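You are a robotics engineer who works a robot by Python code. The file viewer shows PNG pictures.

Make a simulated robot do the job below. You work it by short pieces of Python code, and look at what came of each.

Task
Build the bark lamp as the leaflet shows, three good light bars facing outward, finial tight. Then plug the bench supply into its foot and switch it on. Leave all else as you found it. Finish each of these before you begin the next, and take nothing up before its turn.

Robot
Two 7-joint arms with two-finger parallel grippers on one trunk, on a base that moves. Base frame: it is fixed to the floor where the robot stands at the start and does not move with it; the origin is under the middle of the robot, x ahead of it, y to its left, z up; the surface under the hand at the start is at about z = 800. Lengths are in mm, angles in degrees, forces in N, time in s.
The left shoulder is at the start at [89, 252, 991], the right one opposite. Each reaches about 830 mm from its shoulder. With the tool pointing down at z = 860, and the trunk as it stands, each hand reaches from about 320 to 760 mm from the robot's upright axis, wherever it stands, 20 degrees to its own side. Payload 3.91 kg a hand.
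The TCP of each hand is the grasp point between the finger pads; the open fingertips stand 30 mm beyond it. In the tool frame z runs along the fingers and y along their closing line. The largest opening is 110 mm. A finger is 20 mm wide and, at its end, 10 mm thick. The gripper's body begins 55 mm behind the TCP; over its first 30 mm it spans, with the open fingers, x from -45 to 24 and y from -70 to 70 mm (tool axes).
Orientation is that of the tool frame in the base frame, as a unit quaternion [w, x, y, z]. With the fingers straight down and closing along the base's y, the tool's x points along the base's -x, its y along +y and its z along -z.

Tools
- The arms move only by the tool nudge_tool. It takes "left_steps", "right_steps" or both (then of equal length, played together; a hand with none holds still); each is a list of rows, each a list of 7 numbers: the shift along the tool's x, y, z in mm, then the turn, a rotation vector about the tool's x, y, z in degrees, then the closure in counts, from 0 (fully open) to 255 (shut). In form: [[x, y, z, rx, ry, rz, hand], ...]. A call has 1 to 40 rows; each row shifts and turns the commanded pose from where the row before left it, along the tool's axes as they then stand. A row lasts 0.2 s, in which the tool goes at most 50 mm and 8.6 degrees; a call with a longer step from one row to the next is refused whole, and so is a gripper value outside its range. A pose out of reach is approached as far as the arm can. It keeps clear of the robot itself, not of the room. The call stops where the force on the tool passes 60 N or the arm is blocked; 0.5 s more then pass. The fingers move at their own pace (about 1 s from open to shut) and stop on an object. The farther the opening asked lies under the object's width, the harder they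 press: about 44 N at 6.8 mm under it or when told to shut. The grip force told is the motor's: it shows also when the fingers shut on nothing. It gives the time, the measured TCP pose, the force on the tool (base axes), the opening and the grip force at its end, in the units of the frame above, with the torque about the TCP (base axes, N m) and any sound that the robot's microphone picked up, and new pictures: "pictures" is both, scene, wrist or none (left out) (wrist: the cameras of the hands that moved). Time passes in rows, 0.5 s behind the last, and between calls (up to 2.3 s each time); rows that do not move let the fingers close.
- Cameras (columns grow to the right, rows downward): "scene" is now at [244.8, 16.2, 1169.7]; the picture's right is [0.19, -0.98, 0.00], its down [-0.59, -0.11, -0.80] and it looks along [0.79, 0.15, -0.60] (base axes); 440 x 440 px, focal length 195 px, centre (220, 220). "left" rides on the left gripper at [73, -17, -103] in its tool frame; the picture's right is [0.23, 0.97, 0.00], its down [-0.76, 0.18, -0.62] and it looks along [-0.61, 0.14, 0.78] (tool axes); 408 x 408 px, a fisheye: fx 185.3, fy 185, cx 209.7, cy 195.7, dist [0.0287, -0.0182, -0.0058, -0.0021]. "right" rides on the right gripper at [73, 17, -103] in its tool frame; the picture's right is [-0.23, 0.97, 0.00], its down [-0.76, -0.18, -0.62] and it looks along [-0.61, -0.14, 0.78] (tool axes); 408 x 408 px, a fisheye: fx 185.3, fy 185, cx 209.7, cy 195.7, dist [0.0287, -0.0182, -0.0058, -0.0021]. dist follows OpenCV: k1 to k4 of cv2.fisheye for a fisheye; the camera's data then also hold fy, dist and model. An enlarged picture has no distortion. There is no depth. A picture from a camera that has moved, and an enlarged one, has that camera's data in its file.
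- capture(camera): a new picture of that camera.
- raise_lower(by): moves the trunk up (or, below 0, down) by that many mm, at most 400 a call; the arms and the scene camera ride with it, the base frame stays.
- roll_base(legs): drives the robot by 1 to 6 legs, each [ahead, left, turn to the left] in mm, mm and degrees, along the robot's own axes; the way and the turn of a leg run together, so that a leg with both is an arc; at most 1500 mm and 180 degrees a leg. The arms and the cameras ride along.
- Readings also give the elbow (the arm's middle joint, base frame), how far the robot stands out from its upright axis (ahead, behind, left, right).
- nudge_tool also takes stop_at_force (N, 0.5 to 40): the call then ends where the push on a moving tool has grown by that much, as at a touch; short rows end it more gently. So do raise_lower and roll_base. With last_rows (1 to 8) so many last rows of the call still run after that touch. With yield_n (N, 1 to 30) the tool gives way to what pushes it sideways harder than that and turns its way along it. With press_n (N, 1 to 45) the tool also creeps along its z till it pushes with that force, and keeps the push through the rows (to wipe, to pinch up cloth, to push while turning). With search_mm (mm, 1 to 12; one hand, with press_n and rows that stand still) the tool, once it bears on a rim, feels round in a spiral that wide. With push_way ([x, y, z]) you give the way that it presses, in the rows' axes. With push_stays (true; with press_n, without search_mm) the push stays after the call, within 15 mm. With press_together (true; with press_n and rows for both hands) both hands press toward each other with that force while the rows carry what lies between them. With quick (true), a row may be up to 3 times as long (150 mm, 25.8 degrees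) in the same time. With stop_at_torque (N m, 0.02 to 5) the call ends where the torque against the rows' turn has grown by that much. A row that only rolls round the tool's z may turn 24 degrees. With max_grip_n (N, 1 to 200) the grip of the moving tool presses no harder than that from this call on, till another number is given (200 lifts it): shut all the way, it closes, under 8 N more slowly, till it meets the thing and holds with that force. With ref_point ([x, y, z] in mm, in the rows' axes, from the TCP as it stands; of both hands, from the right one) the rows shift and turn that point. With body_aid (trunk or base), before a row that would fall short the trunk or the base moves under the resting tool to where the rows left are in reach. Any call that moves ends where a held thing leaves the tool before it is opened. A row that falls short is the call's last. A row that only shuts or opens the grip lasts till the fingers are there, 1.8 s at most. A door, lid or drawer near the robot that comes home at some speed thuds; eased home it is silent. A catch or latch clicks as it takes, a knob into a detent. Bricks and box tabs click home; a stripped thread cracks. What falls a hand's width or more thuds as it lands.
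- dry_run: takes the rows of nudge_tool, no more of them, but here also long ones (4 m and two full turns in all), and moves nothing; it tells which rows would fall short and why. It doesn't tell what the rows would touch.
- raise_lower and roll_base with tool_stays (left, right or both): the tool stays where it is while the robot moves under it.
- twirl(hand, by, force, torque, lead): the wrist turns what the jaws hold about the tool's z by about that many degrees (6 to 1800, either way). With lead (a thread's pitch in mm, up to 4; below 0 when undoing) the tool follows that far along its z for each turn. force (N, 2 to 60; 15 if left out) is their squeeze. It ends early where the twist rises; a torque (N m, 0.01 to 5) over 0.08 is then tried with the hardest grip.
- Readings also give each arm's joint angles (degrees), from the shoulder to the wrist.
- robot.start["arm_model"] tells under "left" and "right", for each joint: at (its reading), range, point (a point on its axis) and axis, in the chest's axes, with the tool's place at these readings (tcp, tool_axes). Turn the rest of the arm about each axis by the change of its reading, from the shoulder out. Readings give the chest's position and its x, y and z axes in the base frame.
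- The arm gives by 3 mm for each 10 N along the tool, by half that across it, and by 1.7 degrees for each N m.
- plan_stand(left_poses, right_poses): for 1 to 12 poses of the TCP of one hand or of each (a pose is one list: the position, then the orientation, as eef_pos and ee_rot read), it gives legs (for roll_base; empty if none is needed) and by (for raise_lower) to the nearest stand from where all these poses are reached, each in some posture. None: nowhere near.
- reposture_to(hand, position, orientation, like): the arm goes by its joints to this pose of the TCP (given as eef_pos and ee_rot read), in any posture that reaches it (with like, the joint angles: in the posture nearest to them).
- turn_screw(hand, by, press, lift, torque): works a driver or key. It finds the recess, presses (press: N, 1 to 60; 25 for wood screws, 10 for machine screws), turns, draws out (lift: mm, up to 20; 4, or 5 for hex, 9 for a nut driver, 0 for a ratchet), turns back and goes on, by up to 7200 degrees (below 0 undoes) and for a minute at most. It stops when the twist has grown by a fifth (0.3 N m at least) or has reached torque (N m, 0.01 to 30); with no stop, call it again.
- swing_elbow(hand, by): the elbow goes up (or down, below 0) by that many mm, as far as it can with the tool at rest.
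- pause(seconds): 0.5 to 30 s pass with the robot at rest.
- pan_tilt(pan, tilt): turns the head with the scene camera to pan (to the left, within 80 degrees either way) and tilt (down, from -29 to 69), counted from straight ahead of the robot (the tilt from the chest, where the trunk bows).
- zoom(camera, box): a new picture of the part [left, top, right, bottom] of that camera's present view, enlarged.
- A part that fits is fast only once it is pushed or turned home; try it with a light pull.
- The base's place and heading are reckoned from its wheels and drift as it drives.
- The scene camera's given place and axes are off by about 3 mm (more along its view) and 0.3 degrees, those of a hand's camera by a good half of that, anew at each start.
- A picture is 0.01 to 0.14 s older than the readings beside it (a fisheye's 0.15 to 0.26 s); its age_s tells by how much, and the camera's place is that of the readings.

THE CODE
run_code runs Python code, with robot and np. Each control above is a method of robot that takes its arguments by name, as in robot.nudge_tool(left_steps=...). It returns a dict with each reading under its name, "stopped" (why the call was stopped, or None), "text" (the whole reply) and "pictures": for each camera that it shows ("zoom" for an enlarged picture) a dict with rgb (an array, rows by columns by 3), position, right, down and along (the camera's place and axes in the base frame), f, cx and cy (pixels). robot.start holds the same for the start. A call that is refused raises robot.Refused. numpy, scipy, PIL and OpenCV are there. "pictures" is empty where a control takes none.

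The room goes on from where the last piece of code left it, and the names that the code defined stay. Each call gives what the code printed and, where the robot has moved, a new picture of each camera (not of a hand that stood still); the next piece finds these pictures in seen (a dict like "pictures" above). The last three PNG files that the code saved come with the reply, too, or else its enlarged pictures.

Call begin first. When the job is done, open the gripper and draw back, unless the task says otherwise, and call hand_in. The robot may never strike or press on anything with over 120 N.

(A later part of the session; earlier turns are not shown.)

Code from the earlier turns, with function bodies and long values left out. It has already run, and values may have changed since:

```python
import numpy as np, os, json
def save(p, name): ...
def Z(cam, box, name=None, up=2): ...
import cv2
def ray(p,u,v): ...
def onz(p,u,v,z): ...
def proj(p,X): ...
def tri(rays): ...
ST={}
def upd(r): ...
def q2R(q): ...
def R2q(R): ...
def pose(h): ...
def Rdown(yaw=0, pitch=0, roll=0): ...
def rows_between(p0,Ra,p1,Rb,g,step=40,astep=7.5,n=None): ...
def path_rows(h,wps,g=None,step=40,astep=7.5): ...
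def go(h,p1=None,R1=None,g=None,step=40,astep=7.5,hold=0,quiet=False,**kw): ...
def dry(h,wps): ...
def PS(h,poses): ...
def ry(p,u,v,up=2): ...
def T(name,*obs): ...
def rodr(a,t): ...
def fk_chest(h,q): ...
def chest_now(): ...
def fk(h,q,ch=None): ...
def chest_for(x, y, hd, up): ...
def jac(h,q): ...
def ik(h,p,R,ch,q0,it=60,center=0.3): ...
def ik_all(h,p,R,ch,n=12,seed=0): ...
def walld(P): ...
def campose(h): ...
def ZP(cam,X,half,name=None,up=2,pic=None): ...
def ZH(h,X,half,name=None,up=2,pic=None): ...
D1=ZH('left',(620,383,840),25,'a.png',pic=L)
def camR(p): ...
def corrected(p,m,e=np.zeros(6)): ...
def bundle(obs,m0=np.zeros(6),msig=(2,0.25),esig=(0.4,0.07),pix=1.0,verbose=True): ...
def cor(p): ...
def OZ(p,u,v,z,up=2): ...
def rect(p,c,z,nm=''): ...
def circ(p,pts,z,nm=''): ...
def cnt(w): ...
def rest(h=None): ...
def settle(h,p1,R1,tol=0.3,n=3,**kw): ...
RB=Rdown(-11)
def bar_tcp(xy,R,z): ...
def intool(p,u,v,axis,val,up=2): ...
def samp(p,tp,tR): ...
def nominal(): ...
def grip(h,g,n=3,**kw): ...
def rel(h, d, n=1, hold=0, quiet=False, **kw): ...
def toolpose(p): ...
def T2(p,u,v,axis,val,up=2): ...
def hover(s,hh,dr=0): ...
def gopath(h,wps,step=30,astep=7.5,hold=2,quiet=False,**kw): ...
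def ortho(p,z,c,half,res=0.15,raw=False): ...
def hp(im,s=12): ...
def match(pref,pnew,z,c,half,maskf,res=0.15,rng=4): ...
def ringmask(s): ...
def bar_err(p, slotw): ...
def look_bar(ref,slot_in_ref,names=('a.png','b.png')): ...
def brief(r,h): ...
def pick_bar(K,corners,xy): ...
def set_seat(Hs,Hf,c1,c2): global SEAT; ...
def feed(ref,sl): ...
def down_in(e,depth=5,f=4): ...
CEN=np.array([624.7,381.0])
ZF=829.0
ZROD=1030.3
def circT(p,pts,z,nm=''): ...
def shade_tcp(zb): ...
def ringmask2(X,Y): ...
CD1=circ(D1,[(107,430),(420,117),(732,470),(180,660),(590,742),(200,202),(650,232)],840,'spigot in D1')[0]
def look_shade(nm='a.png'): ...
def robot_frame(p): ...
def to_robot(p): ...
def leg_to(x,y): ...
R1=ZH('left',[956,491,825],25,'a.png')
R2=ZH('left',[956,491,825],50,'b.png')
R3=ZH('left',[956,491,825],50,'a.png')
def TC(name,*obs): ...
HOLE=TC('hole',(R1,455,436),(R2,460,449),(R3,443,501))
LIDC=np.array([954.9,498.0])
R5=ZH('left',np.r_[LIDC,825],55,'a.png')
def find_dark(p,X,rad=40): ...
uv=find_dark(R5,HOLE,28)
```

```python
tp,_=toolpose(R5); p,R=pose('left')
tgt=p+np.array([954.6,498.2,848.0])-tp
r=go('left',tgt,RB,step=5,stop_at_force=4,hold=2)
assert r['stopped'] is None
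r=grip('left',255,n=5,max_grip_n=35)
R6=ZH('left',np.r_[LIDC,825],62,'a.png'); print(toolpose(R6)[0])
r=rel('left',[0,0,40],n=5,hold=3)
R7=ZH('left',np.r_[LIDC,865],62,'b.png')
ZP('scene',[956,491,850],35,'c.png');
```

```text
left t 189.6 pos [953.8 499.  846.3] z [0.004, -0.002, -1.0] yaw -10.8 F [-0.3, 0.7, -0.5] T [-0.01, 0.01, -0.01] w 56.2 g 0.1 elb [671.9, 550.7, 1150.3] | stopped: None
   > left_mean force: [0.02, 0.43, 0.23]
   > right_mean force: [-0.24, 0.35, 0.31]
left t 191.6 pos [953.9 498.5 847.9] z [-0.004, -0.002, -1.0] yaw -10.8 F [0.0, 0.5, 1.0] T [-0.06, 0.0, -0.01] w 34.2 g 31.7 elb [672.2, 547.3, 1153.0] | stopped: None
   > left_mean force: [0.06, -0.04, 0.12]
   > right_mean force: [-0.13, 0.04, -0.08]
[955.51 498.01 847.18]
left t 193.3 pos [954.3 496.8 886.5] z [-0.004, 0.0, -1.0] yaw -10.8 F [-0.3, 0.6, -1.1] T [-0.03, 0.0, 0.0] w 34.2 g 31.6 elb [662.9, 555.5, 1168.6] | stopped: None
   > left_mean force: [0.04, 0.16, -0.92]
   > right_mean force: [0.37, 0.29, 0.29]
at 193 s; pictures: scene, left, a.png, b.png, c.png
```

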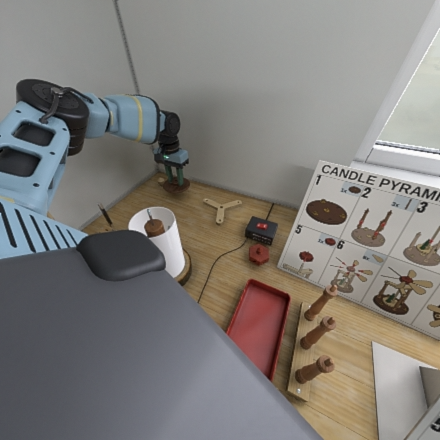

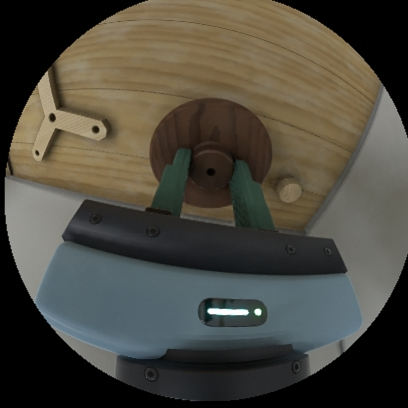

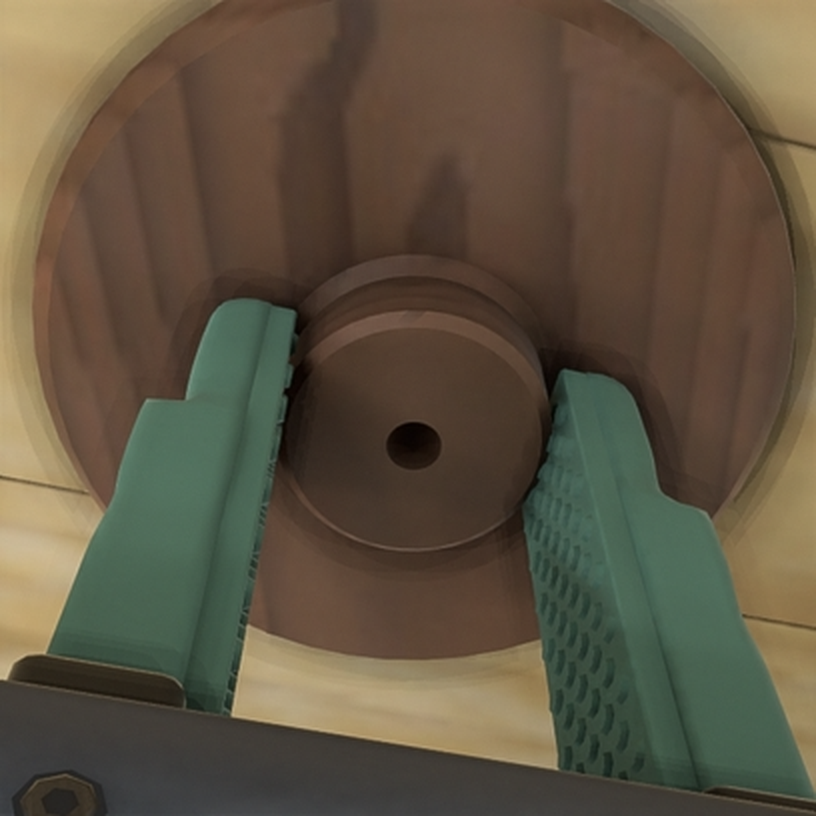

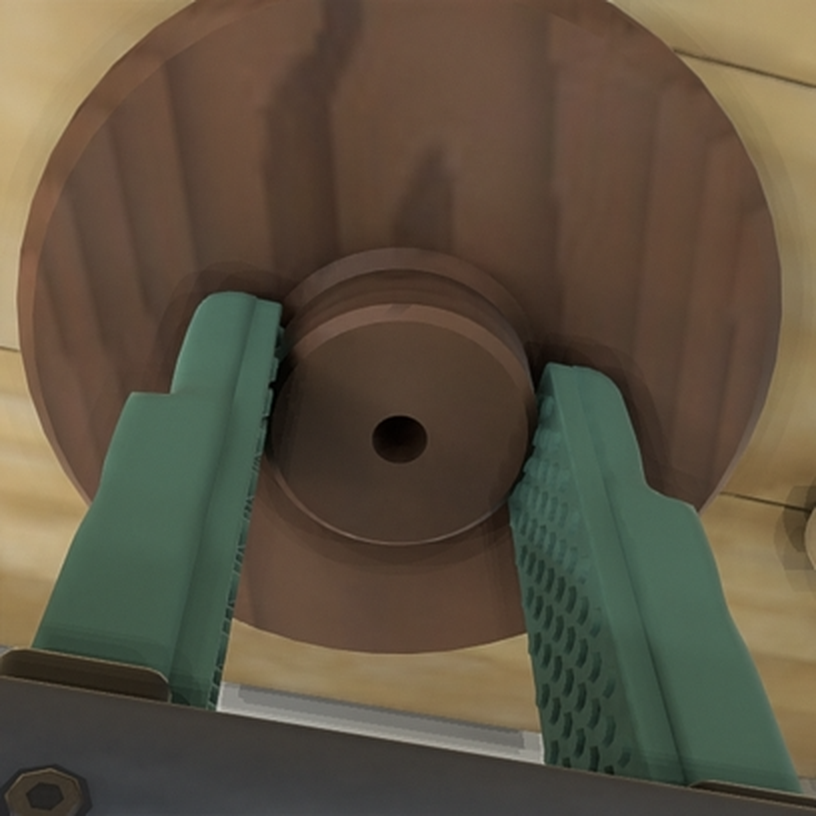

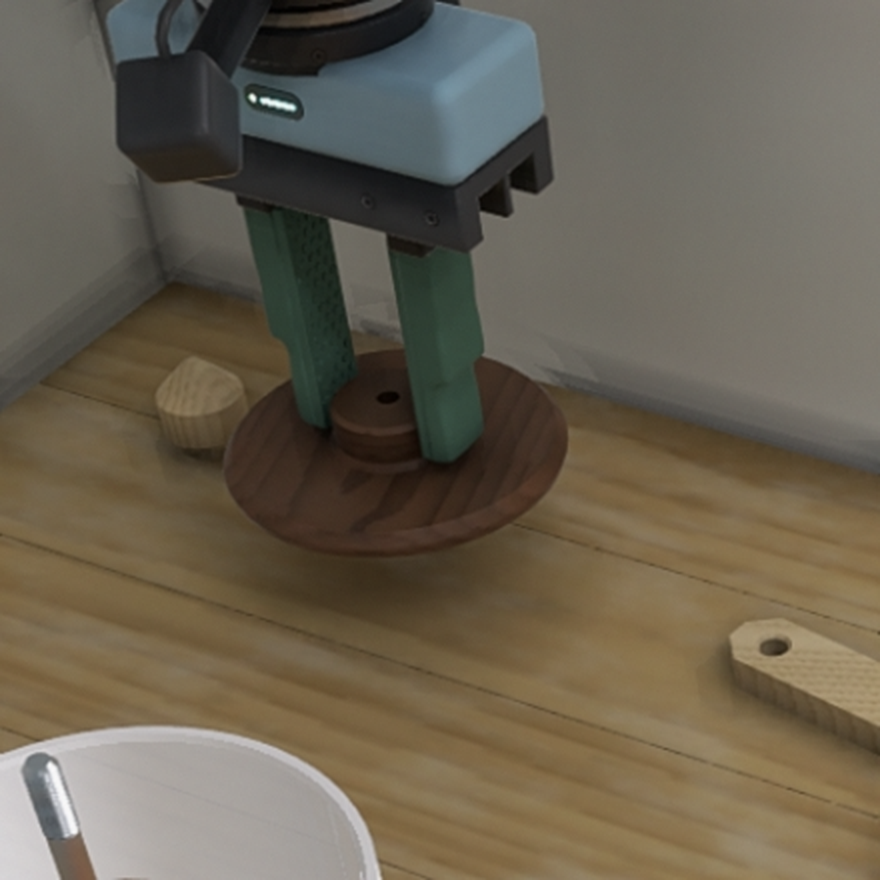

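```python
uv=find_dark(R7,toolpose(R7)[0]+[0,0,-18.3],28); HT=T2(R7,*uv,2,18.3); print(uv,HT)
r=gopath('left',[([930,480,980],RB),([830,430,1110],RB)],step=30,hold=1); print(ST['left_joint angles'])
r=upd(robot.roll_base(legs=[leg_to(60,135)])); brief(r,'left'); print(ST['robot x, y, heading'])
r=upd(robot.roll_base(legs=[[0,0,-11-ST['robot x, y, heading'][2]]])); brief(r,'left'); print(ST['robot x, y, heading'])
r=upd(robot.pan_tilt(pan=40,tilt=35))
```

```text
[398.85 438.61] [ 0.34 -0.61 18.3 ]
left t 195.9 pos [ 827.7  433.2 1109.7] z [0.0, 0.002, -1.0] yaw -11.3 F [-0.1, 0.0, -0.9] T [-0.03, 0.01, 0.0] w 34.2 g 31.8 elb [594.5, 621.9, 1238.9] | stopped: None
[8.0, 112.4, 32.7, 92.0, 111.6, -99.3, 32.8]
left t 198.2 pos [ 695.3  351.3 1110.6] z [0.002, 0.004, -1.0] yaw -11.4 F [-0.7, 0.1, -0.4] T [0.02, 0.01, -0.01] w 34.2 g 32.3 elb [459.4, 542.3, 1239.0] | stopped: None
[61.5, 132.3, -30.3]
left t 199.7 pos [ 591.4  545.2 1111.2] z [-0.0, 0.002, -1.0] yaw 7.2 F [-0.5, -0.1, 0.0] T [0.04, 0.0, 0.02] w 34.2 g 31.6 elb [308.3, 648.7, 1240.0] | stopped: None
[58.6, 138.9, -11.3]
at 201 s; pictures: scene, right, left
```

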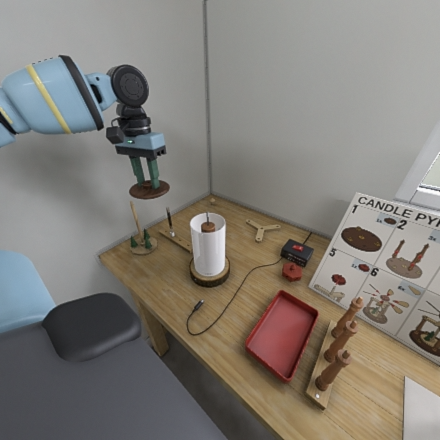

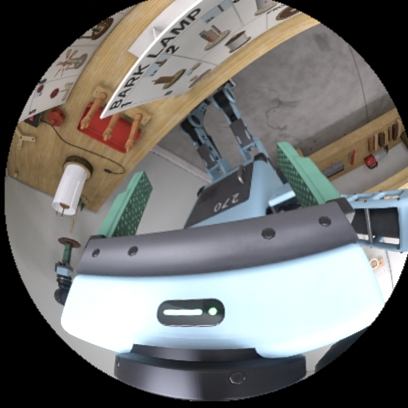

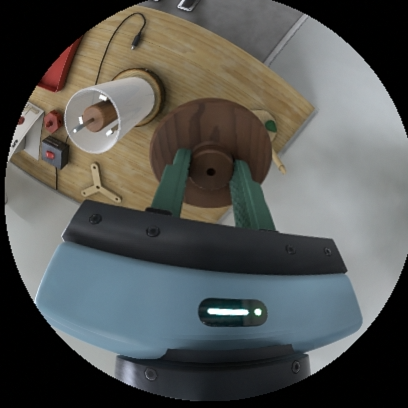

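```python
r=gopath('left',[([680,450,1105],RB),([700,386,1100],RB)],step=25,hold=3); print(ST['left_joint angles'])
U1=ZH('left',np.r_[CEN,1020],45,'a.png')
```

```text
left t 203.3 pos [ 699.   387.9 1099.7] z [-0.0, -0.004, -1.0] yaw -11.1 F [-1.1, 0.1, -0.1] T [-0.01, -0.01, 0.0] w 34.2 g 31.8 elb [420.5, 519.9, 1288.2] | stopped: None
   > left_mean force: [0.09, -0.18, -1.23]
   > right_mean force: [0.16, 0.19, -0.02]
[-17.7, 140.1, 43.9, 72.5, 125.0, -87.5, 18.8]
at 203 s; pictures: scene, left, a.png
```

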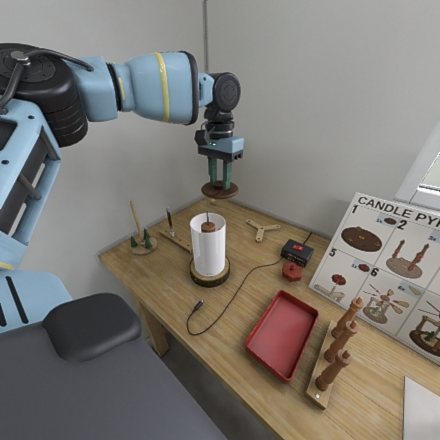

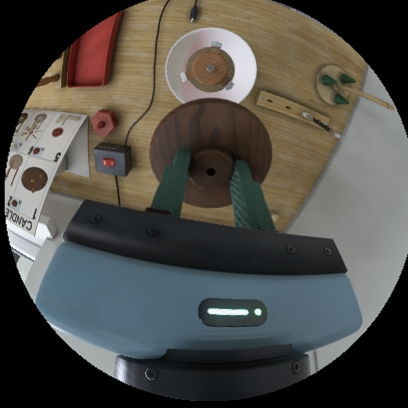

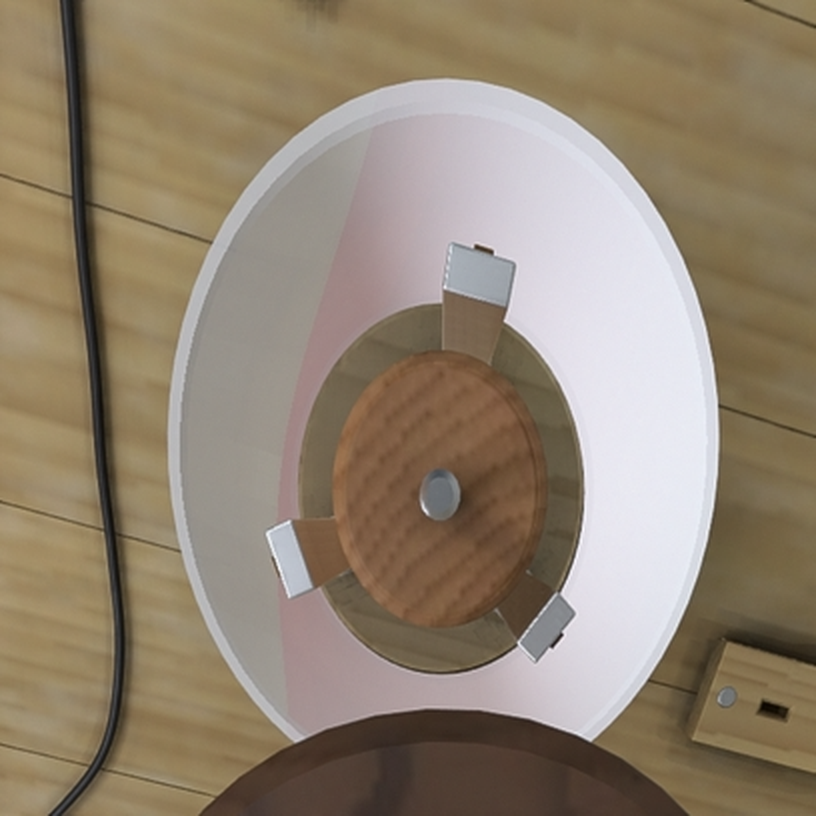

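```python
ROD=OZ(U1,439,495,ZROD); print('rod',ROD)
circ(U1,[(167,435),(719,440),(445,78),(290,740),(594,740),(235,200),(655,200)],997,'shade top')
LB=np.array([HT[0],HT[1],46.8])
def lid_tcp(zb,xy=None): return np.r_[ROD[:2] if xy is None else xy,zb]-RB.apply(LB)
r=go('left',lid_tcp(1052),RB,step=15,hold=0,quiet=True)
r=go('left',lid_tcp(1037),RB,step=5,hold=2,stop_at_force=3)
def look_ring(pt,zref,nm='a.png',rng=10):
    J=ZH('left',np.r_[CEN+[-45,0],835],35,nm)
    d,sc,n=match(D1,J,ZF+2,CEN,65,ringmask2,rng=rng); tp,tR=toolpose(J)
    c=CD1+d[:2]; e=tp+tR.apply(pt)-np.r_[c,zref]; print('centre',c,'score %.2f'%sc,n,'err',e); return e,J
e,U2=look_ring(LB,ZROD)
ZP('scene',np.r_[CEN,1030],35,'b.png');
```

```text
rod [ 625.05  383.11 1030.3 ]
shade top [625.8  383.67] r 47.40 res [-0.1 -0.2 -0.1  0.1  0.   0.1  0.2]
left t 206.1 pos [ 626.9  381.5 1084.6] z [0.0, 0.004, -1.0] yaw -10.8 F [0.1, -0.5, -1.1] T [0.0, 0.04, 0.01] w 34.2 g 31.9 elb [382.1, 566.7, 1292.9] | stopped: None
   > left_mean force: [-0.16, -0.13, -0.7]
   > right_mean force: [0.02, -0.14, -0.36]
centre [624.04 383.92] score 0.84 39442 err [ 2.33 -1.37  7.16]
at 206 s; pictures: scene, left, a.png, b.png
```

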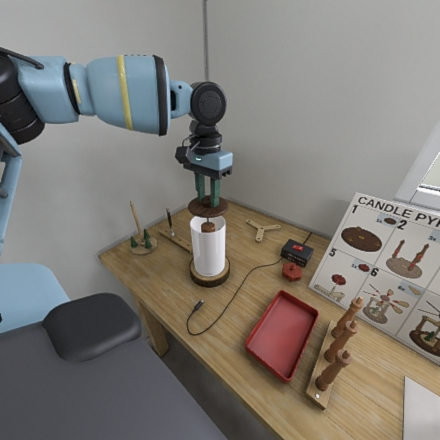

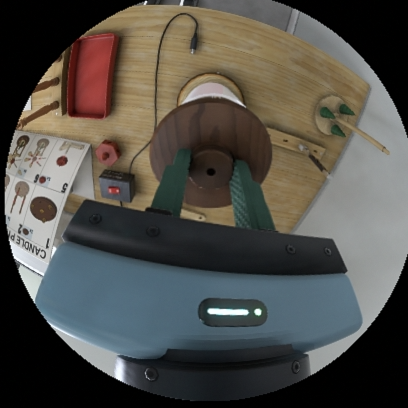

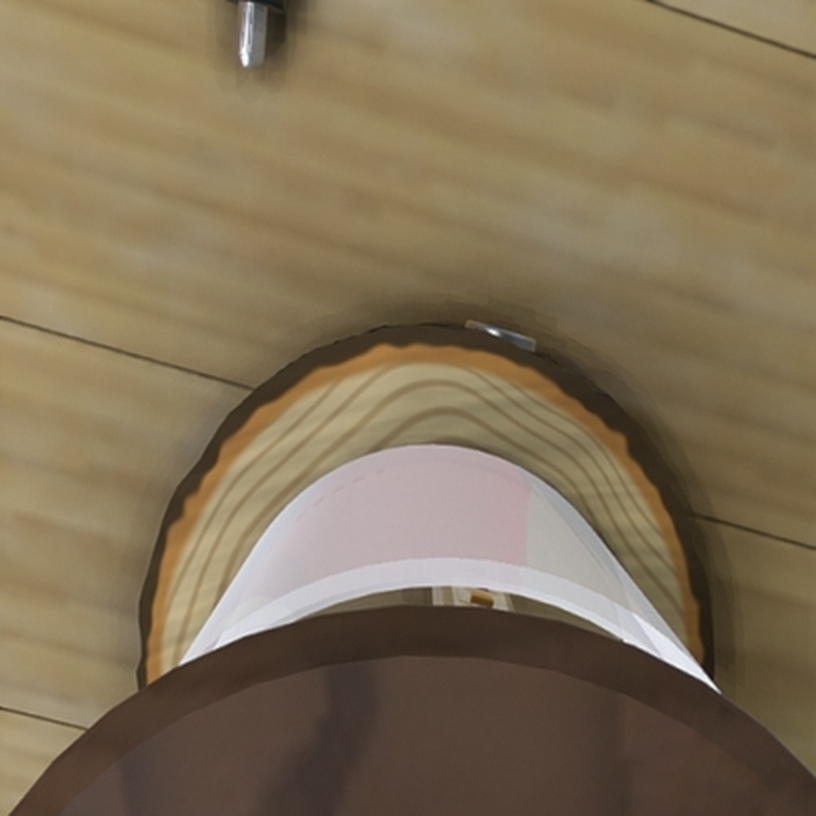

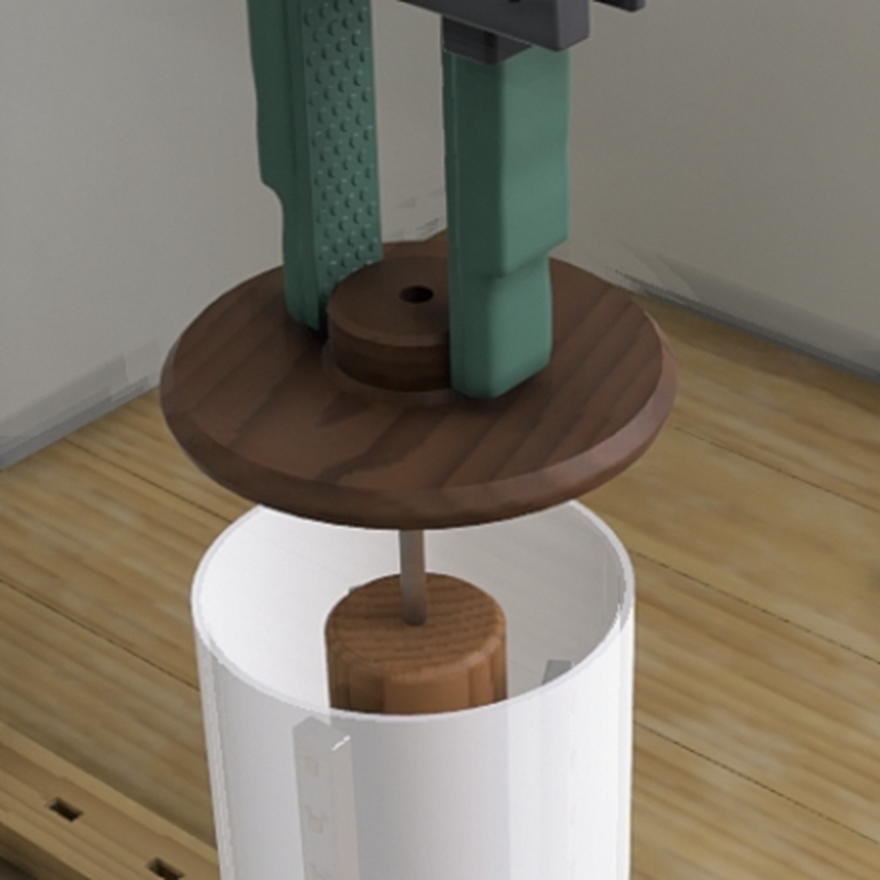

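```python
r=rel('left',[-e[0],-e[1],-3],n=2,hold=2,quiet=True)
e,U3=look_ring(LB,ZROD,None)
if np.hypot(e[0],e[1])<1.6:
    r=down_in(e,depth=15,f=3)
    e,U4=look_ring(LB,ZROD)
ZP('scene',np.r_[CEN,1020],35,'b.png');
```

```text
centre [625.71 384.33] score 0.85 39442 err [ 0.11 -0.38  4.77]
left t 209.6 pos [ 624.1  385.  1074.8] z [-0.002, 0.004, -1.0] yaw -11.3 F [-0.3, -0.5, -0.2] T [0.0, -0.03, 0.02] w 34.2 g 31.3 elb [380.4, 569.7, 1288.5] | stopped: stopped in row 11 (left hand): the force on the tool changed by as much as was asked; the commanded pose now lies on the row's line, as far along as the tool got
centre [625.5  382.98] score 0.85 39442 err [-0.19  0.06 -1.58]
at 210 s; pictures: scene, left, a.png, b.png
```

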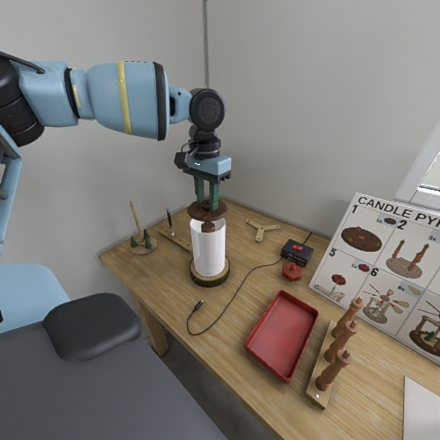

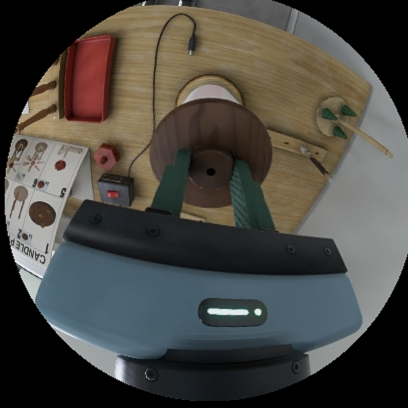

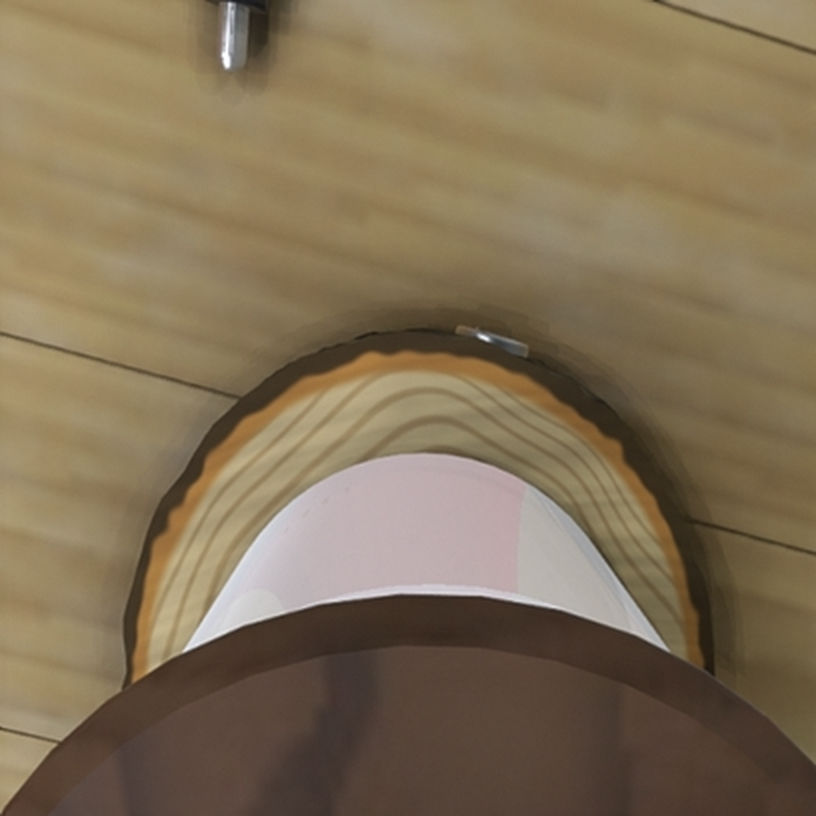

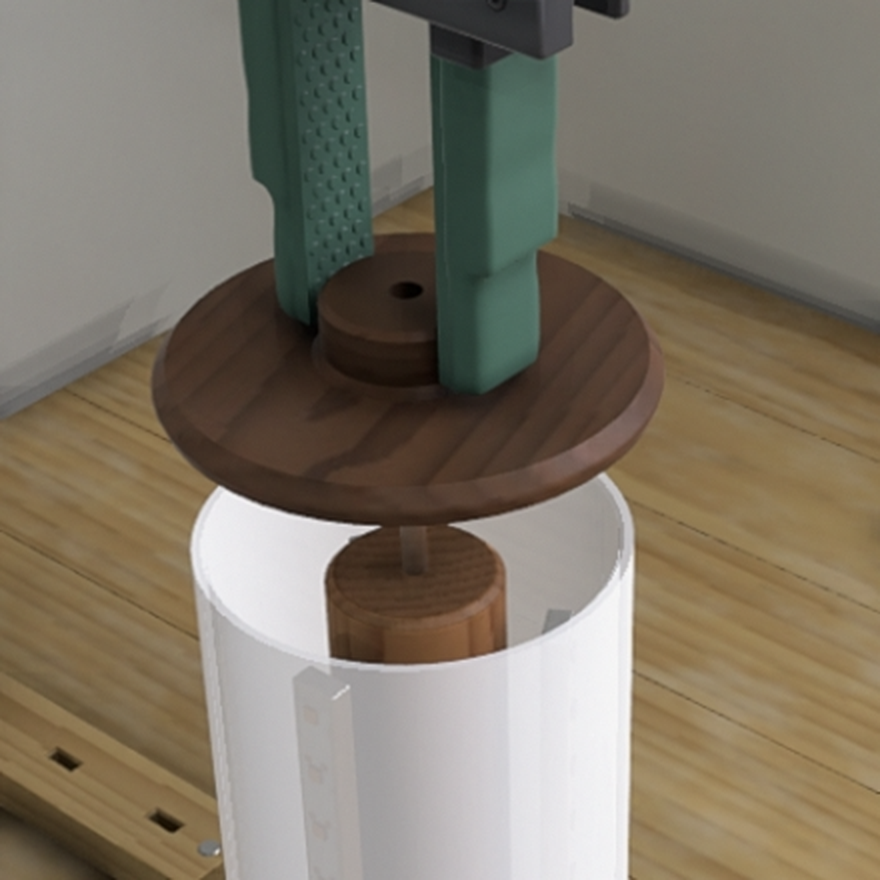

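```python
r=rel('left',[0,0,-14],n=14,stop_at_force=5)
e,U4=look_ring(LB,ZROD)
ZP('scene',np.r_[CEN,1020],35,'b.png');
```

```text
left t 212.6 pos [ 625.   385.2 1062.1] z [-0.004, 0.002, -1.0] yaw -11.3 F [-2.3, -1.3, 0.5] T [-0.03, 0.12, -0.01] w 34.2 g 31.0 elb [380.7, 570.2, 1285.0] | stopped: None
centre [624.29 383.59] score 0.85 39442 err [  0.05   0.64 -13.17]
at 213 s; pictures: scene, left, a.png, b.png
```

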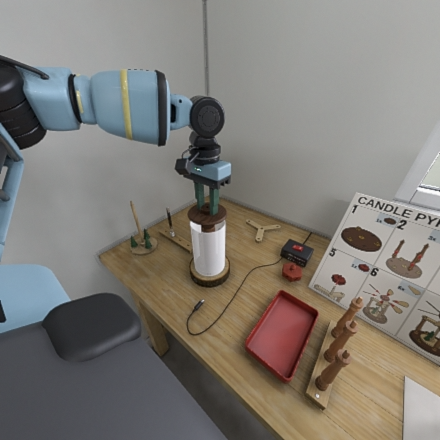

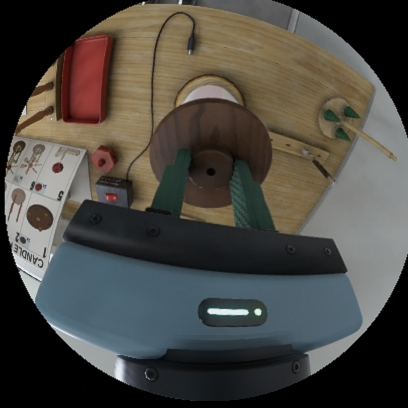

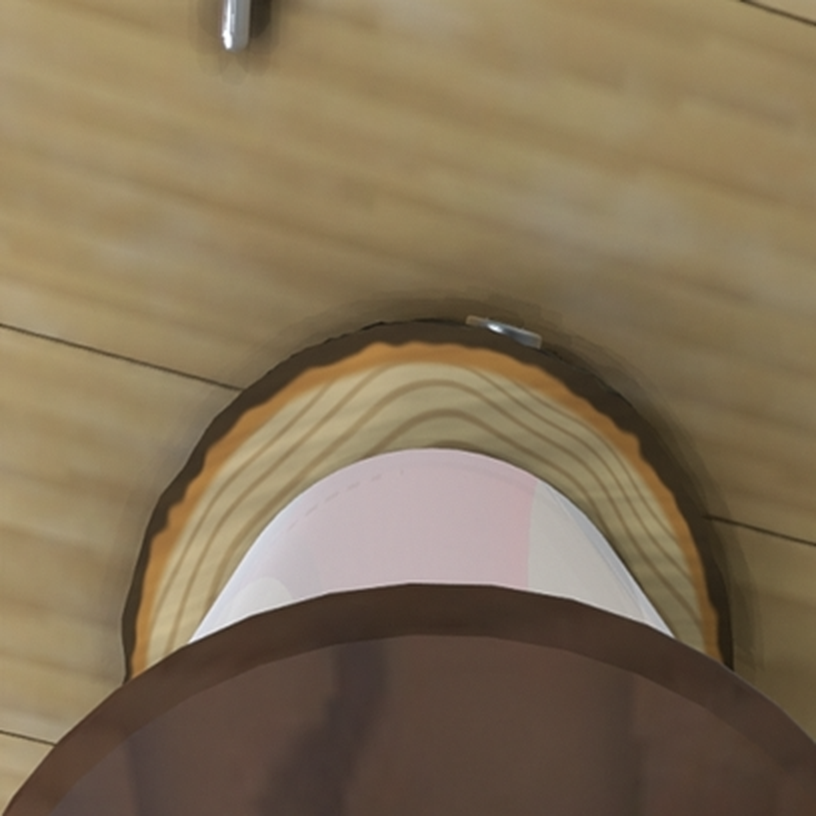

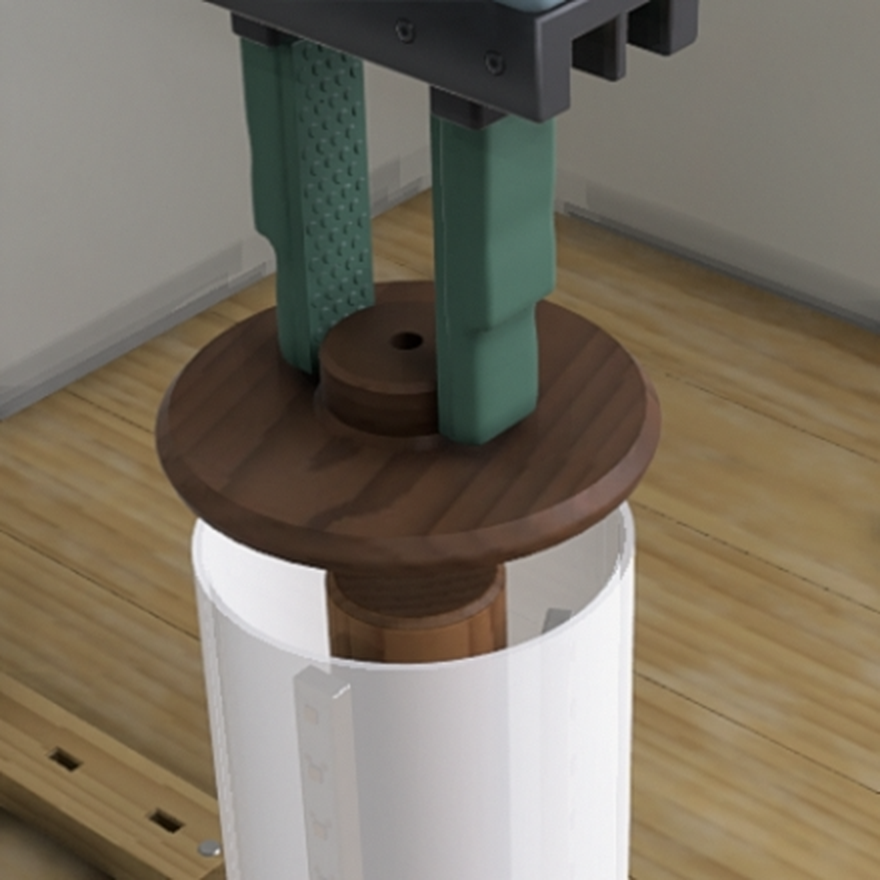

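```python
r=down_in(np.array([0.6,0.5,0.0]),depth=32,f=6)
e,U5=look_ring(LB,ZROD,None)
ZH('left',pose('left')[0]-[0,0,20],60,'a.png')
ZP('scene',np.r_[CEN,1000],35,'b.png');
```

```text
left t 219.6 pos [ 625.3  384.7 1036.9] z [-0.004, 0.0, -1.0] yaw -11.3 F [-1.3, -0.2, -0.2] T [0.0, 0.01, 0.01] w 34.2 g 31.4 elb [388.5, 572.4, 1275.9] | stopped: stopped in row 32 (left hand): the force on the tool changed by as much as was asked; the commanded pose now lies on the row's line, as far along as the tool got
centre [625.04 383.65] score 0.85 39442 err [ -0.43  -0.56 -40.19]
at 220 s; pictures: scene, left, a.png, b.png
```

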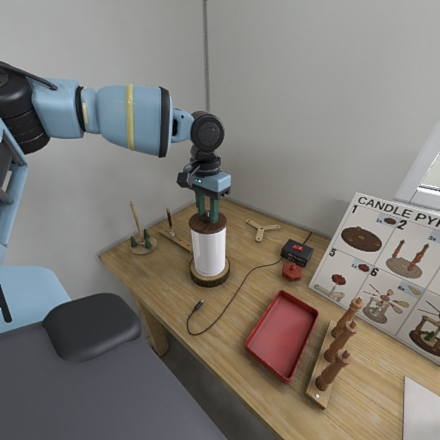

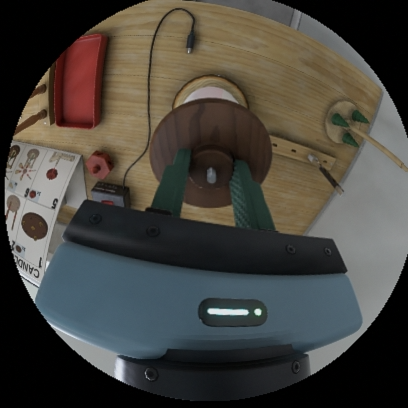

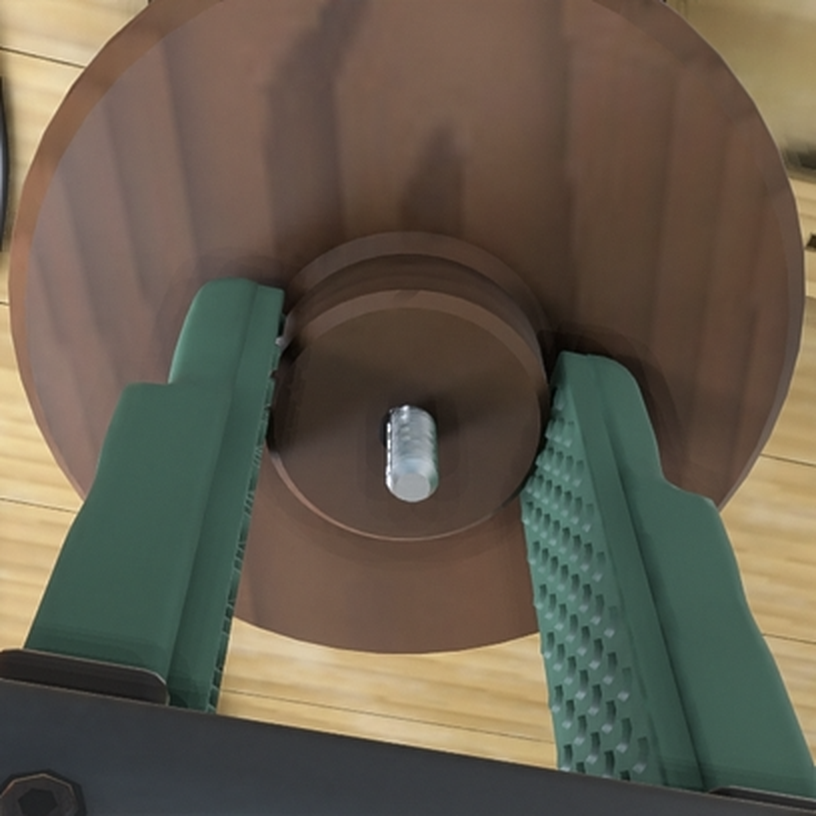

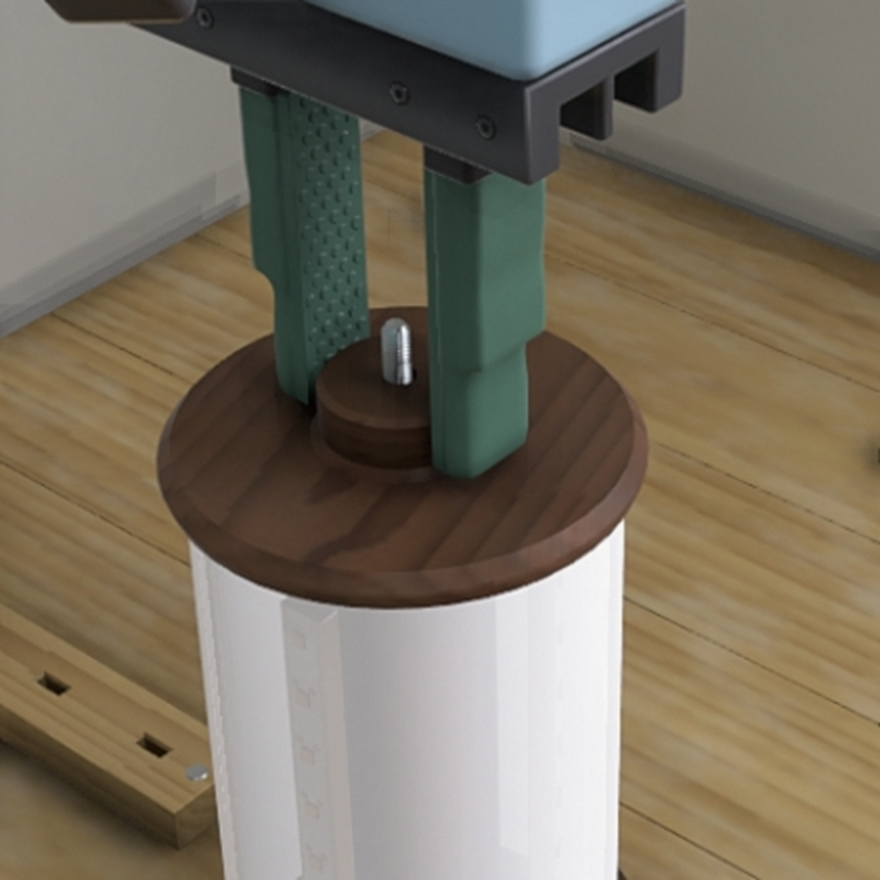

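```python
r=rel('left',[0,0,-5],n=5,stop_at_force=7)
Va=ZP('scene',np.r_[CEN,1000],35,None)
r=rel('left',[0,0,1.5],n=1,hold=1)
r=grip('left',cnt(56),n=3,max_grip_n=200)
r=rel('left',[0,0,55],n=4,hold=3)
V1=ZH('left',np.r_[CEN,1020],50,'a.png')
ZP('scene',np.r_[CEN,930],55,'b.png');
```

```text
left t 221.1 pos [ 625.2  384.6 1036.9] z [-0.002, 0.0, -1.0] yaw -11.3 F [0.5, 0.1, -0.2] T [0.08, 0.04, -0.03] w 34.2 g 31.8 elb [388.5, 572.4, 1275.9] | stopped: stopped in row 5 (left hand): the force on the tool changed by as much as was asked; the commanded pose now lies on the row's line, as far along as the tool got
left t 221.8 pos [ 623.7  385.  1038. ] z [-0.002, 0.0, -1.0] yaw -11.3 F [-0.6, 1.0, 0.0] T [-0.01, -0.03, 0.02] w 34.2 g 31.9 elb [387.5, 573.0, 1276.6] | stopped: None
left t 222.8 pos [ 623.7  385.  1038.2] z [-0.002, 0.0, -1.0] yaw -11.3 F [0.0, -0.1, 0.0] T [0.03, -0.01, 0.01] w 56.3 g 0.0 elb [387.5, 573.0, 1276.6] | stopped: None
   > left_mean force: [-0.01, 0.12, -0.49]
   > right_mean force: [0.24, -0.11, -0.03]
left t 224.3 pos [ 623.4  384.4 1092.7] z [-0.002, 0.0, -1.0] yaw -11.3 F [0.5, 0.1, 0.0] T [-0.04, 0.02, 0.02] w 56.3 g 0.1 elb [380.7, 571.1, 1297.1] | stopped: None
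   > left_mean force: [-0.27, 0.03, 0.31]
   > right_mean force: [0.28, -0.32, 0.27]
at 224 s; pictures: scene, left, a.png, b.png
```

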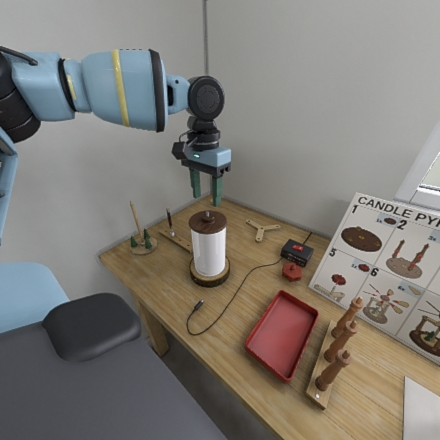

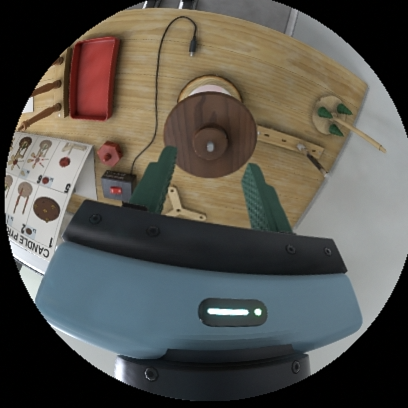

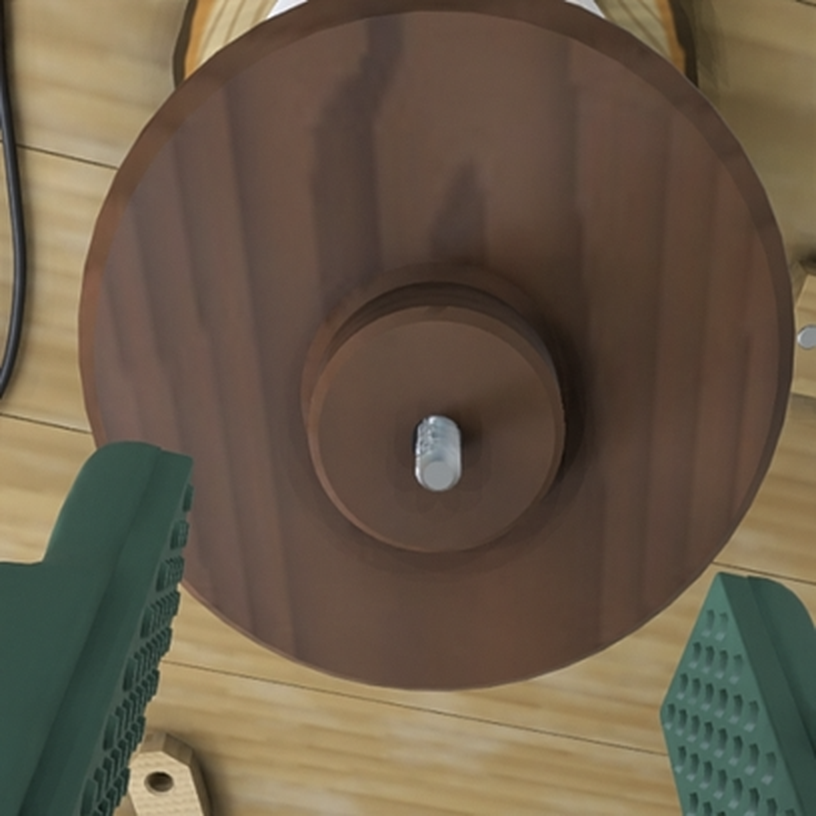

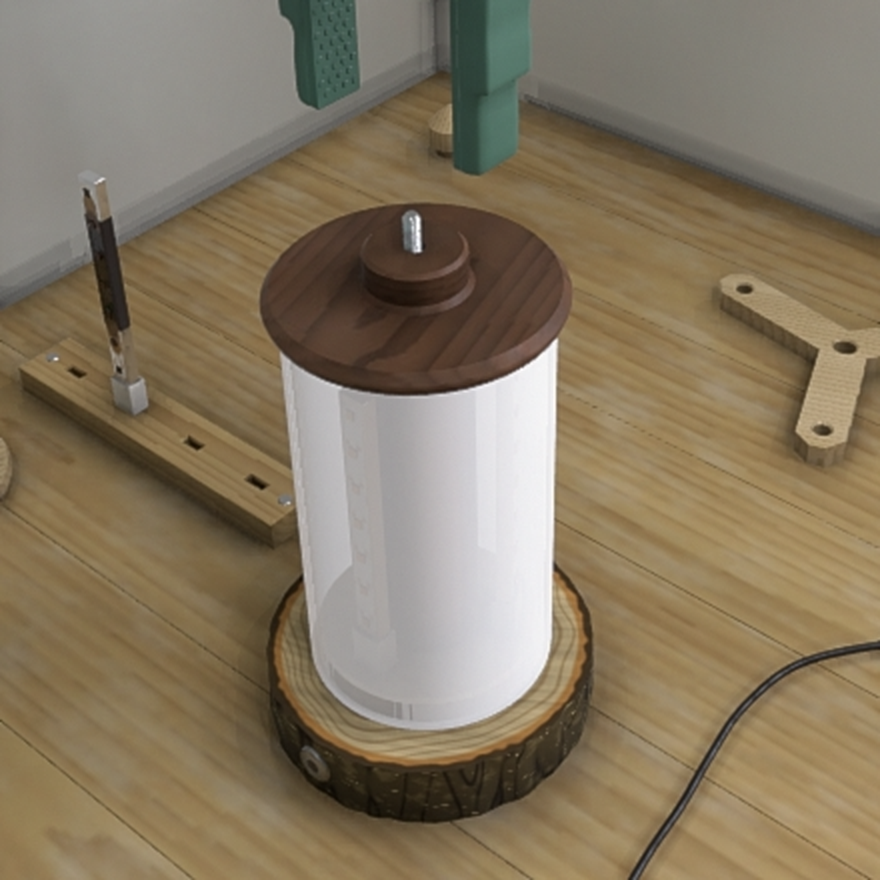

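```python
print(OZ(V1,437,472,ZROD))
r=go('left',robot_frame([430,470,1130]),Rdown(8),g=cnt(50),hold=1); print(ST['left_joint angles'])
r=upd(robot.roll_base(legs=[[0,0,-30-ST['robot x, y, heading'][2]]])); brief(r,'left'); print(ST['robot x, y, heading'])
r=upd(robot.roll_base(legs=[leg_to(190,216)])); brief(r,'left'); print(ST['robot x, y, heading'])
r=upd(robot.roll_base(legs=[leg_to(242,248)],stop_at_force=10)); brief(r,'left'); print(ST['robot x, y, heading'])
r=upd(robot.pan_tilt(pan=45,tilt=40))
```

```text
[ 624.61  382.94 1030.3 ]
left t 225.7 pos [ 572.3  516.3 1127.2] z [0.0, -0.002, -1.0] yaw 8.0 F [0.3, 0.0, 0.2] T [-0.02, -0.02, -0.02] w 50.0 g 0.0 elb [298.8, 646.2, 1254.9] | stopped: None
[13.0, 114.1, 30.5, 97.5, 115.1, -99.2, 38.8]
left t 227.3 pos [ 668.4  330.5 1125.4] z [-0.0, -0.002, -1.0] yaw -10.9 F [-0.2, -0.1, 0.1] T [0.0, 0.02, 0.0] w 50.0 g 0.0 elb [453.3, 542.4, 1252.3] | stopped: None
[59.4, 135.4, -30.6]
left t 229.4 pos [ 798.4  406.2 1125.9] z [-0.0, -0.002, -1.0] yaw -11.0 F [0.2, -0.8, 0.6] T [0.0, 0.02, -0.02] w 50.0 g 0.1 elb [583.7, 617.9, 1254.0] | stopped: None
[187.4, 210.1, -30.5]
left t 231.5 pos [ 851.4  445.1 1125.9] z [0.002, -0.002, -1.0] yaw -11.0 F [-0.2, -0.8, 0.0] T [0.03, -0.02, 0.01] w 50.0 g 0.0 elb [634.8, 655.4, 1251.5] | stopped: None
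[244.0, 249.5, -30.5]
at 233 s; pictures: scene, right, left
```

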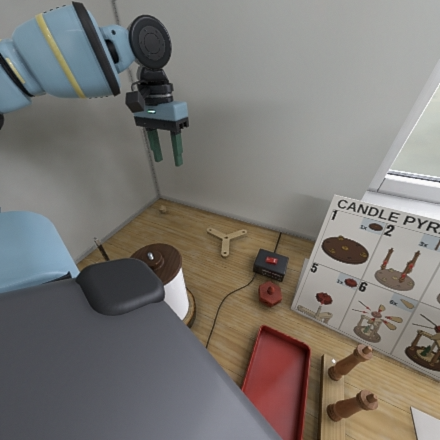

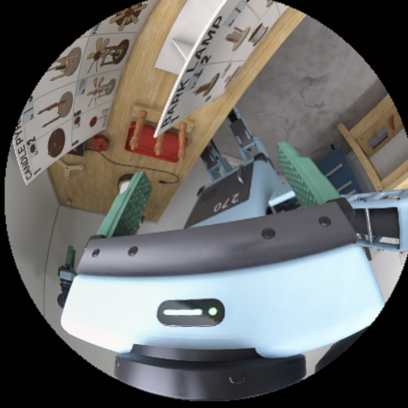

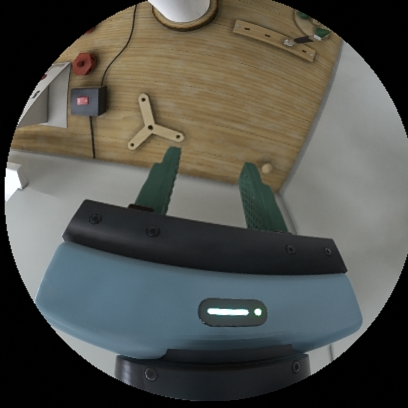

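```python
W0=ZH('left',[1007,596,820],22,'a.png')
dry('left',[([950,470,1020],RB),([985,560,920],RB),([1007,596,870],RB),([1007,596,836],RB)])
r=go('left',[955,470,1010],RB,step=30,hold=0); print(ST['left_joint angles'])
r=go('left',[985,555,920],RB,step=20,hold=3); print(ST['left_joint angles'])
W1=ZH('left',[1007,596,820],25,'b.png')
W2=ZH('left',[1070,630,800],60,'c.png')
```

```text
every row is in reach
left t 234.2 pos [ 953.8  468.5 1009.9] z [-0.0, -0.002, -1.0] yaw -11.0 F [-0.2, 0.9, 0.2] T [0.02, 0.02, 0.0] w 50.0 g 0.0 elb [685.7, 617.0, 1231.6] | stopped: None
[-10.5, 117.9, 29.4, 79.0, 113.8, -82.0, 22.8]
left t 236.3 pos [987.4 557.3 919.9] z [-0.001, 0.006, -1.0] yaw -11.0 F [-0.2, 0.0, -0.3] T [0.04, -0.01, 0.0] w 50.0 g 0.1 elb [694.9, 621.9, 1188.4] | stopped: None
   > left_mean force: [0.12, 0.09, -0.21]
   > right_mean force: [0.14, 0.03, 0.21]
[-23.7, 113.8, 28.5, 65.5, 114.6, -73.6, 7.3]
at 236 s; pictures: scene, left, a.png, b.png, c.png
```

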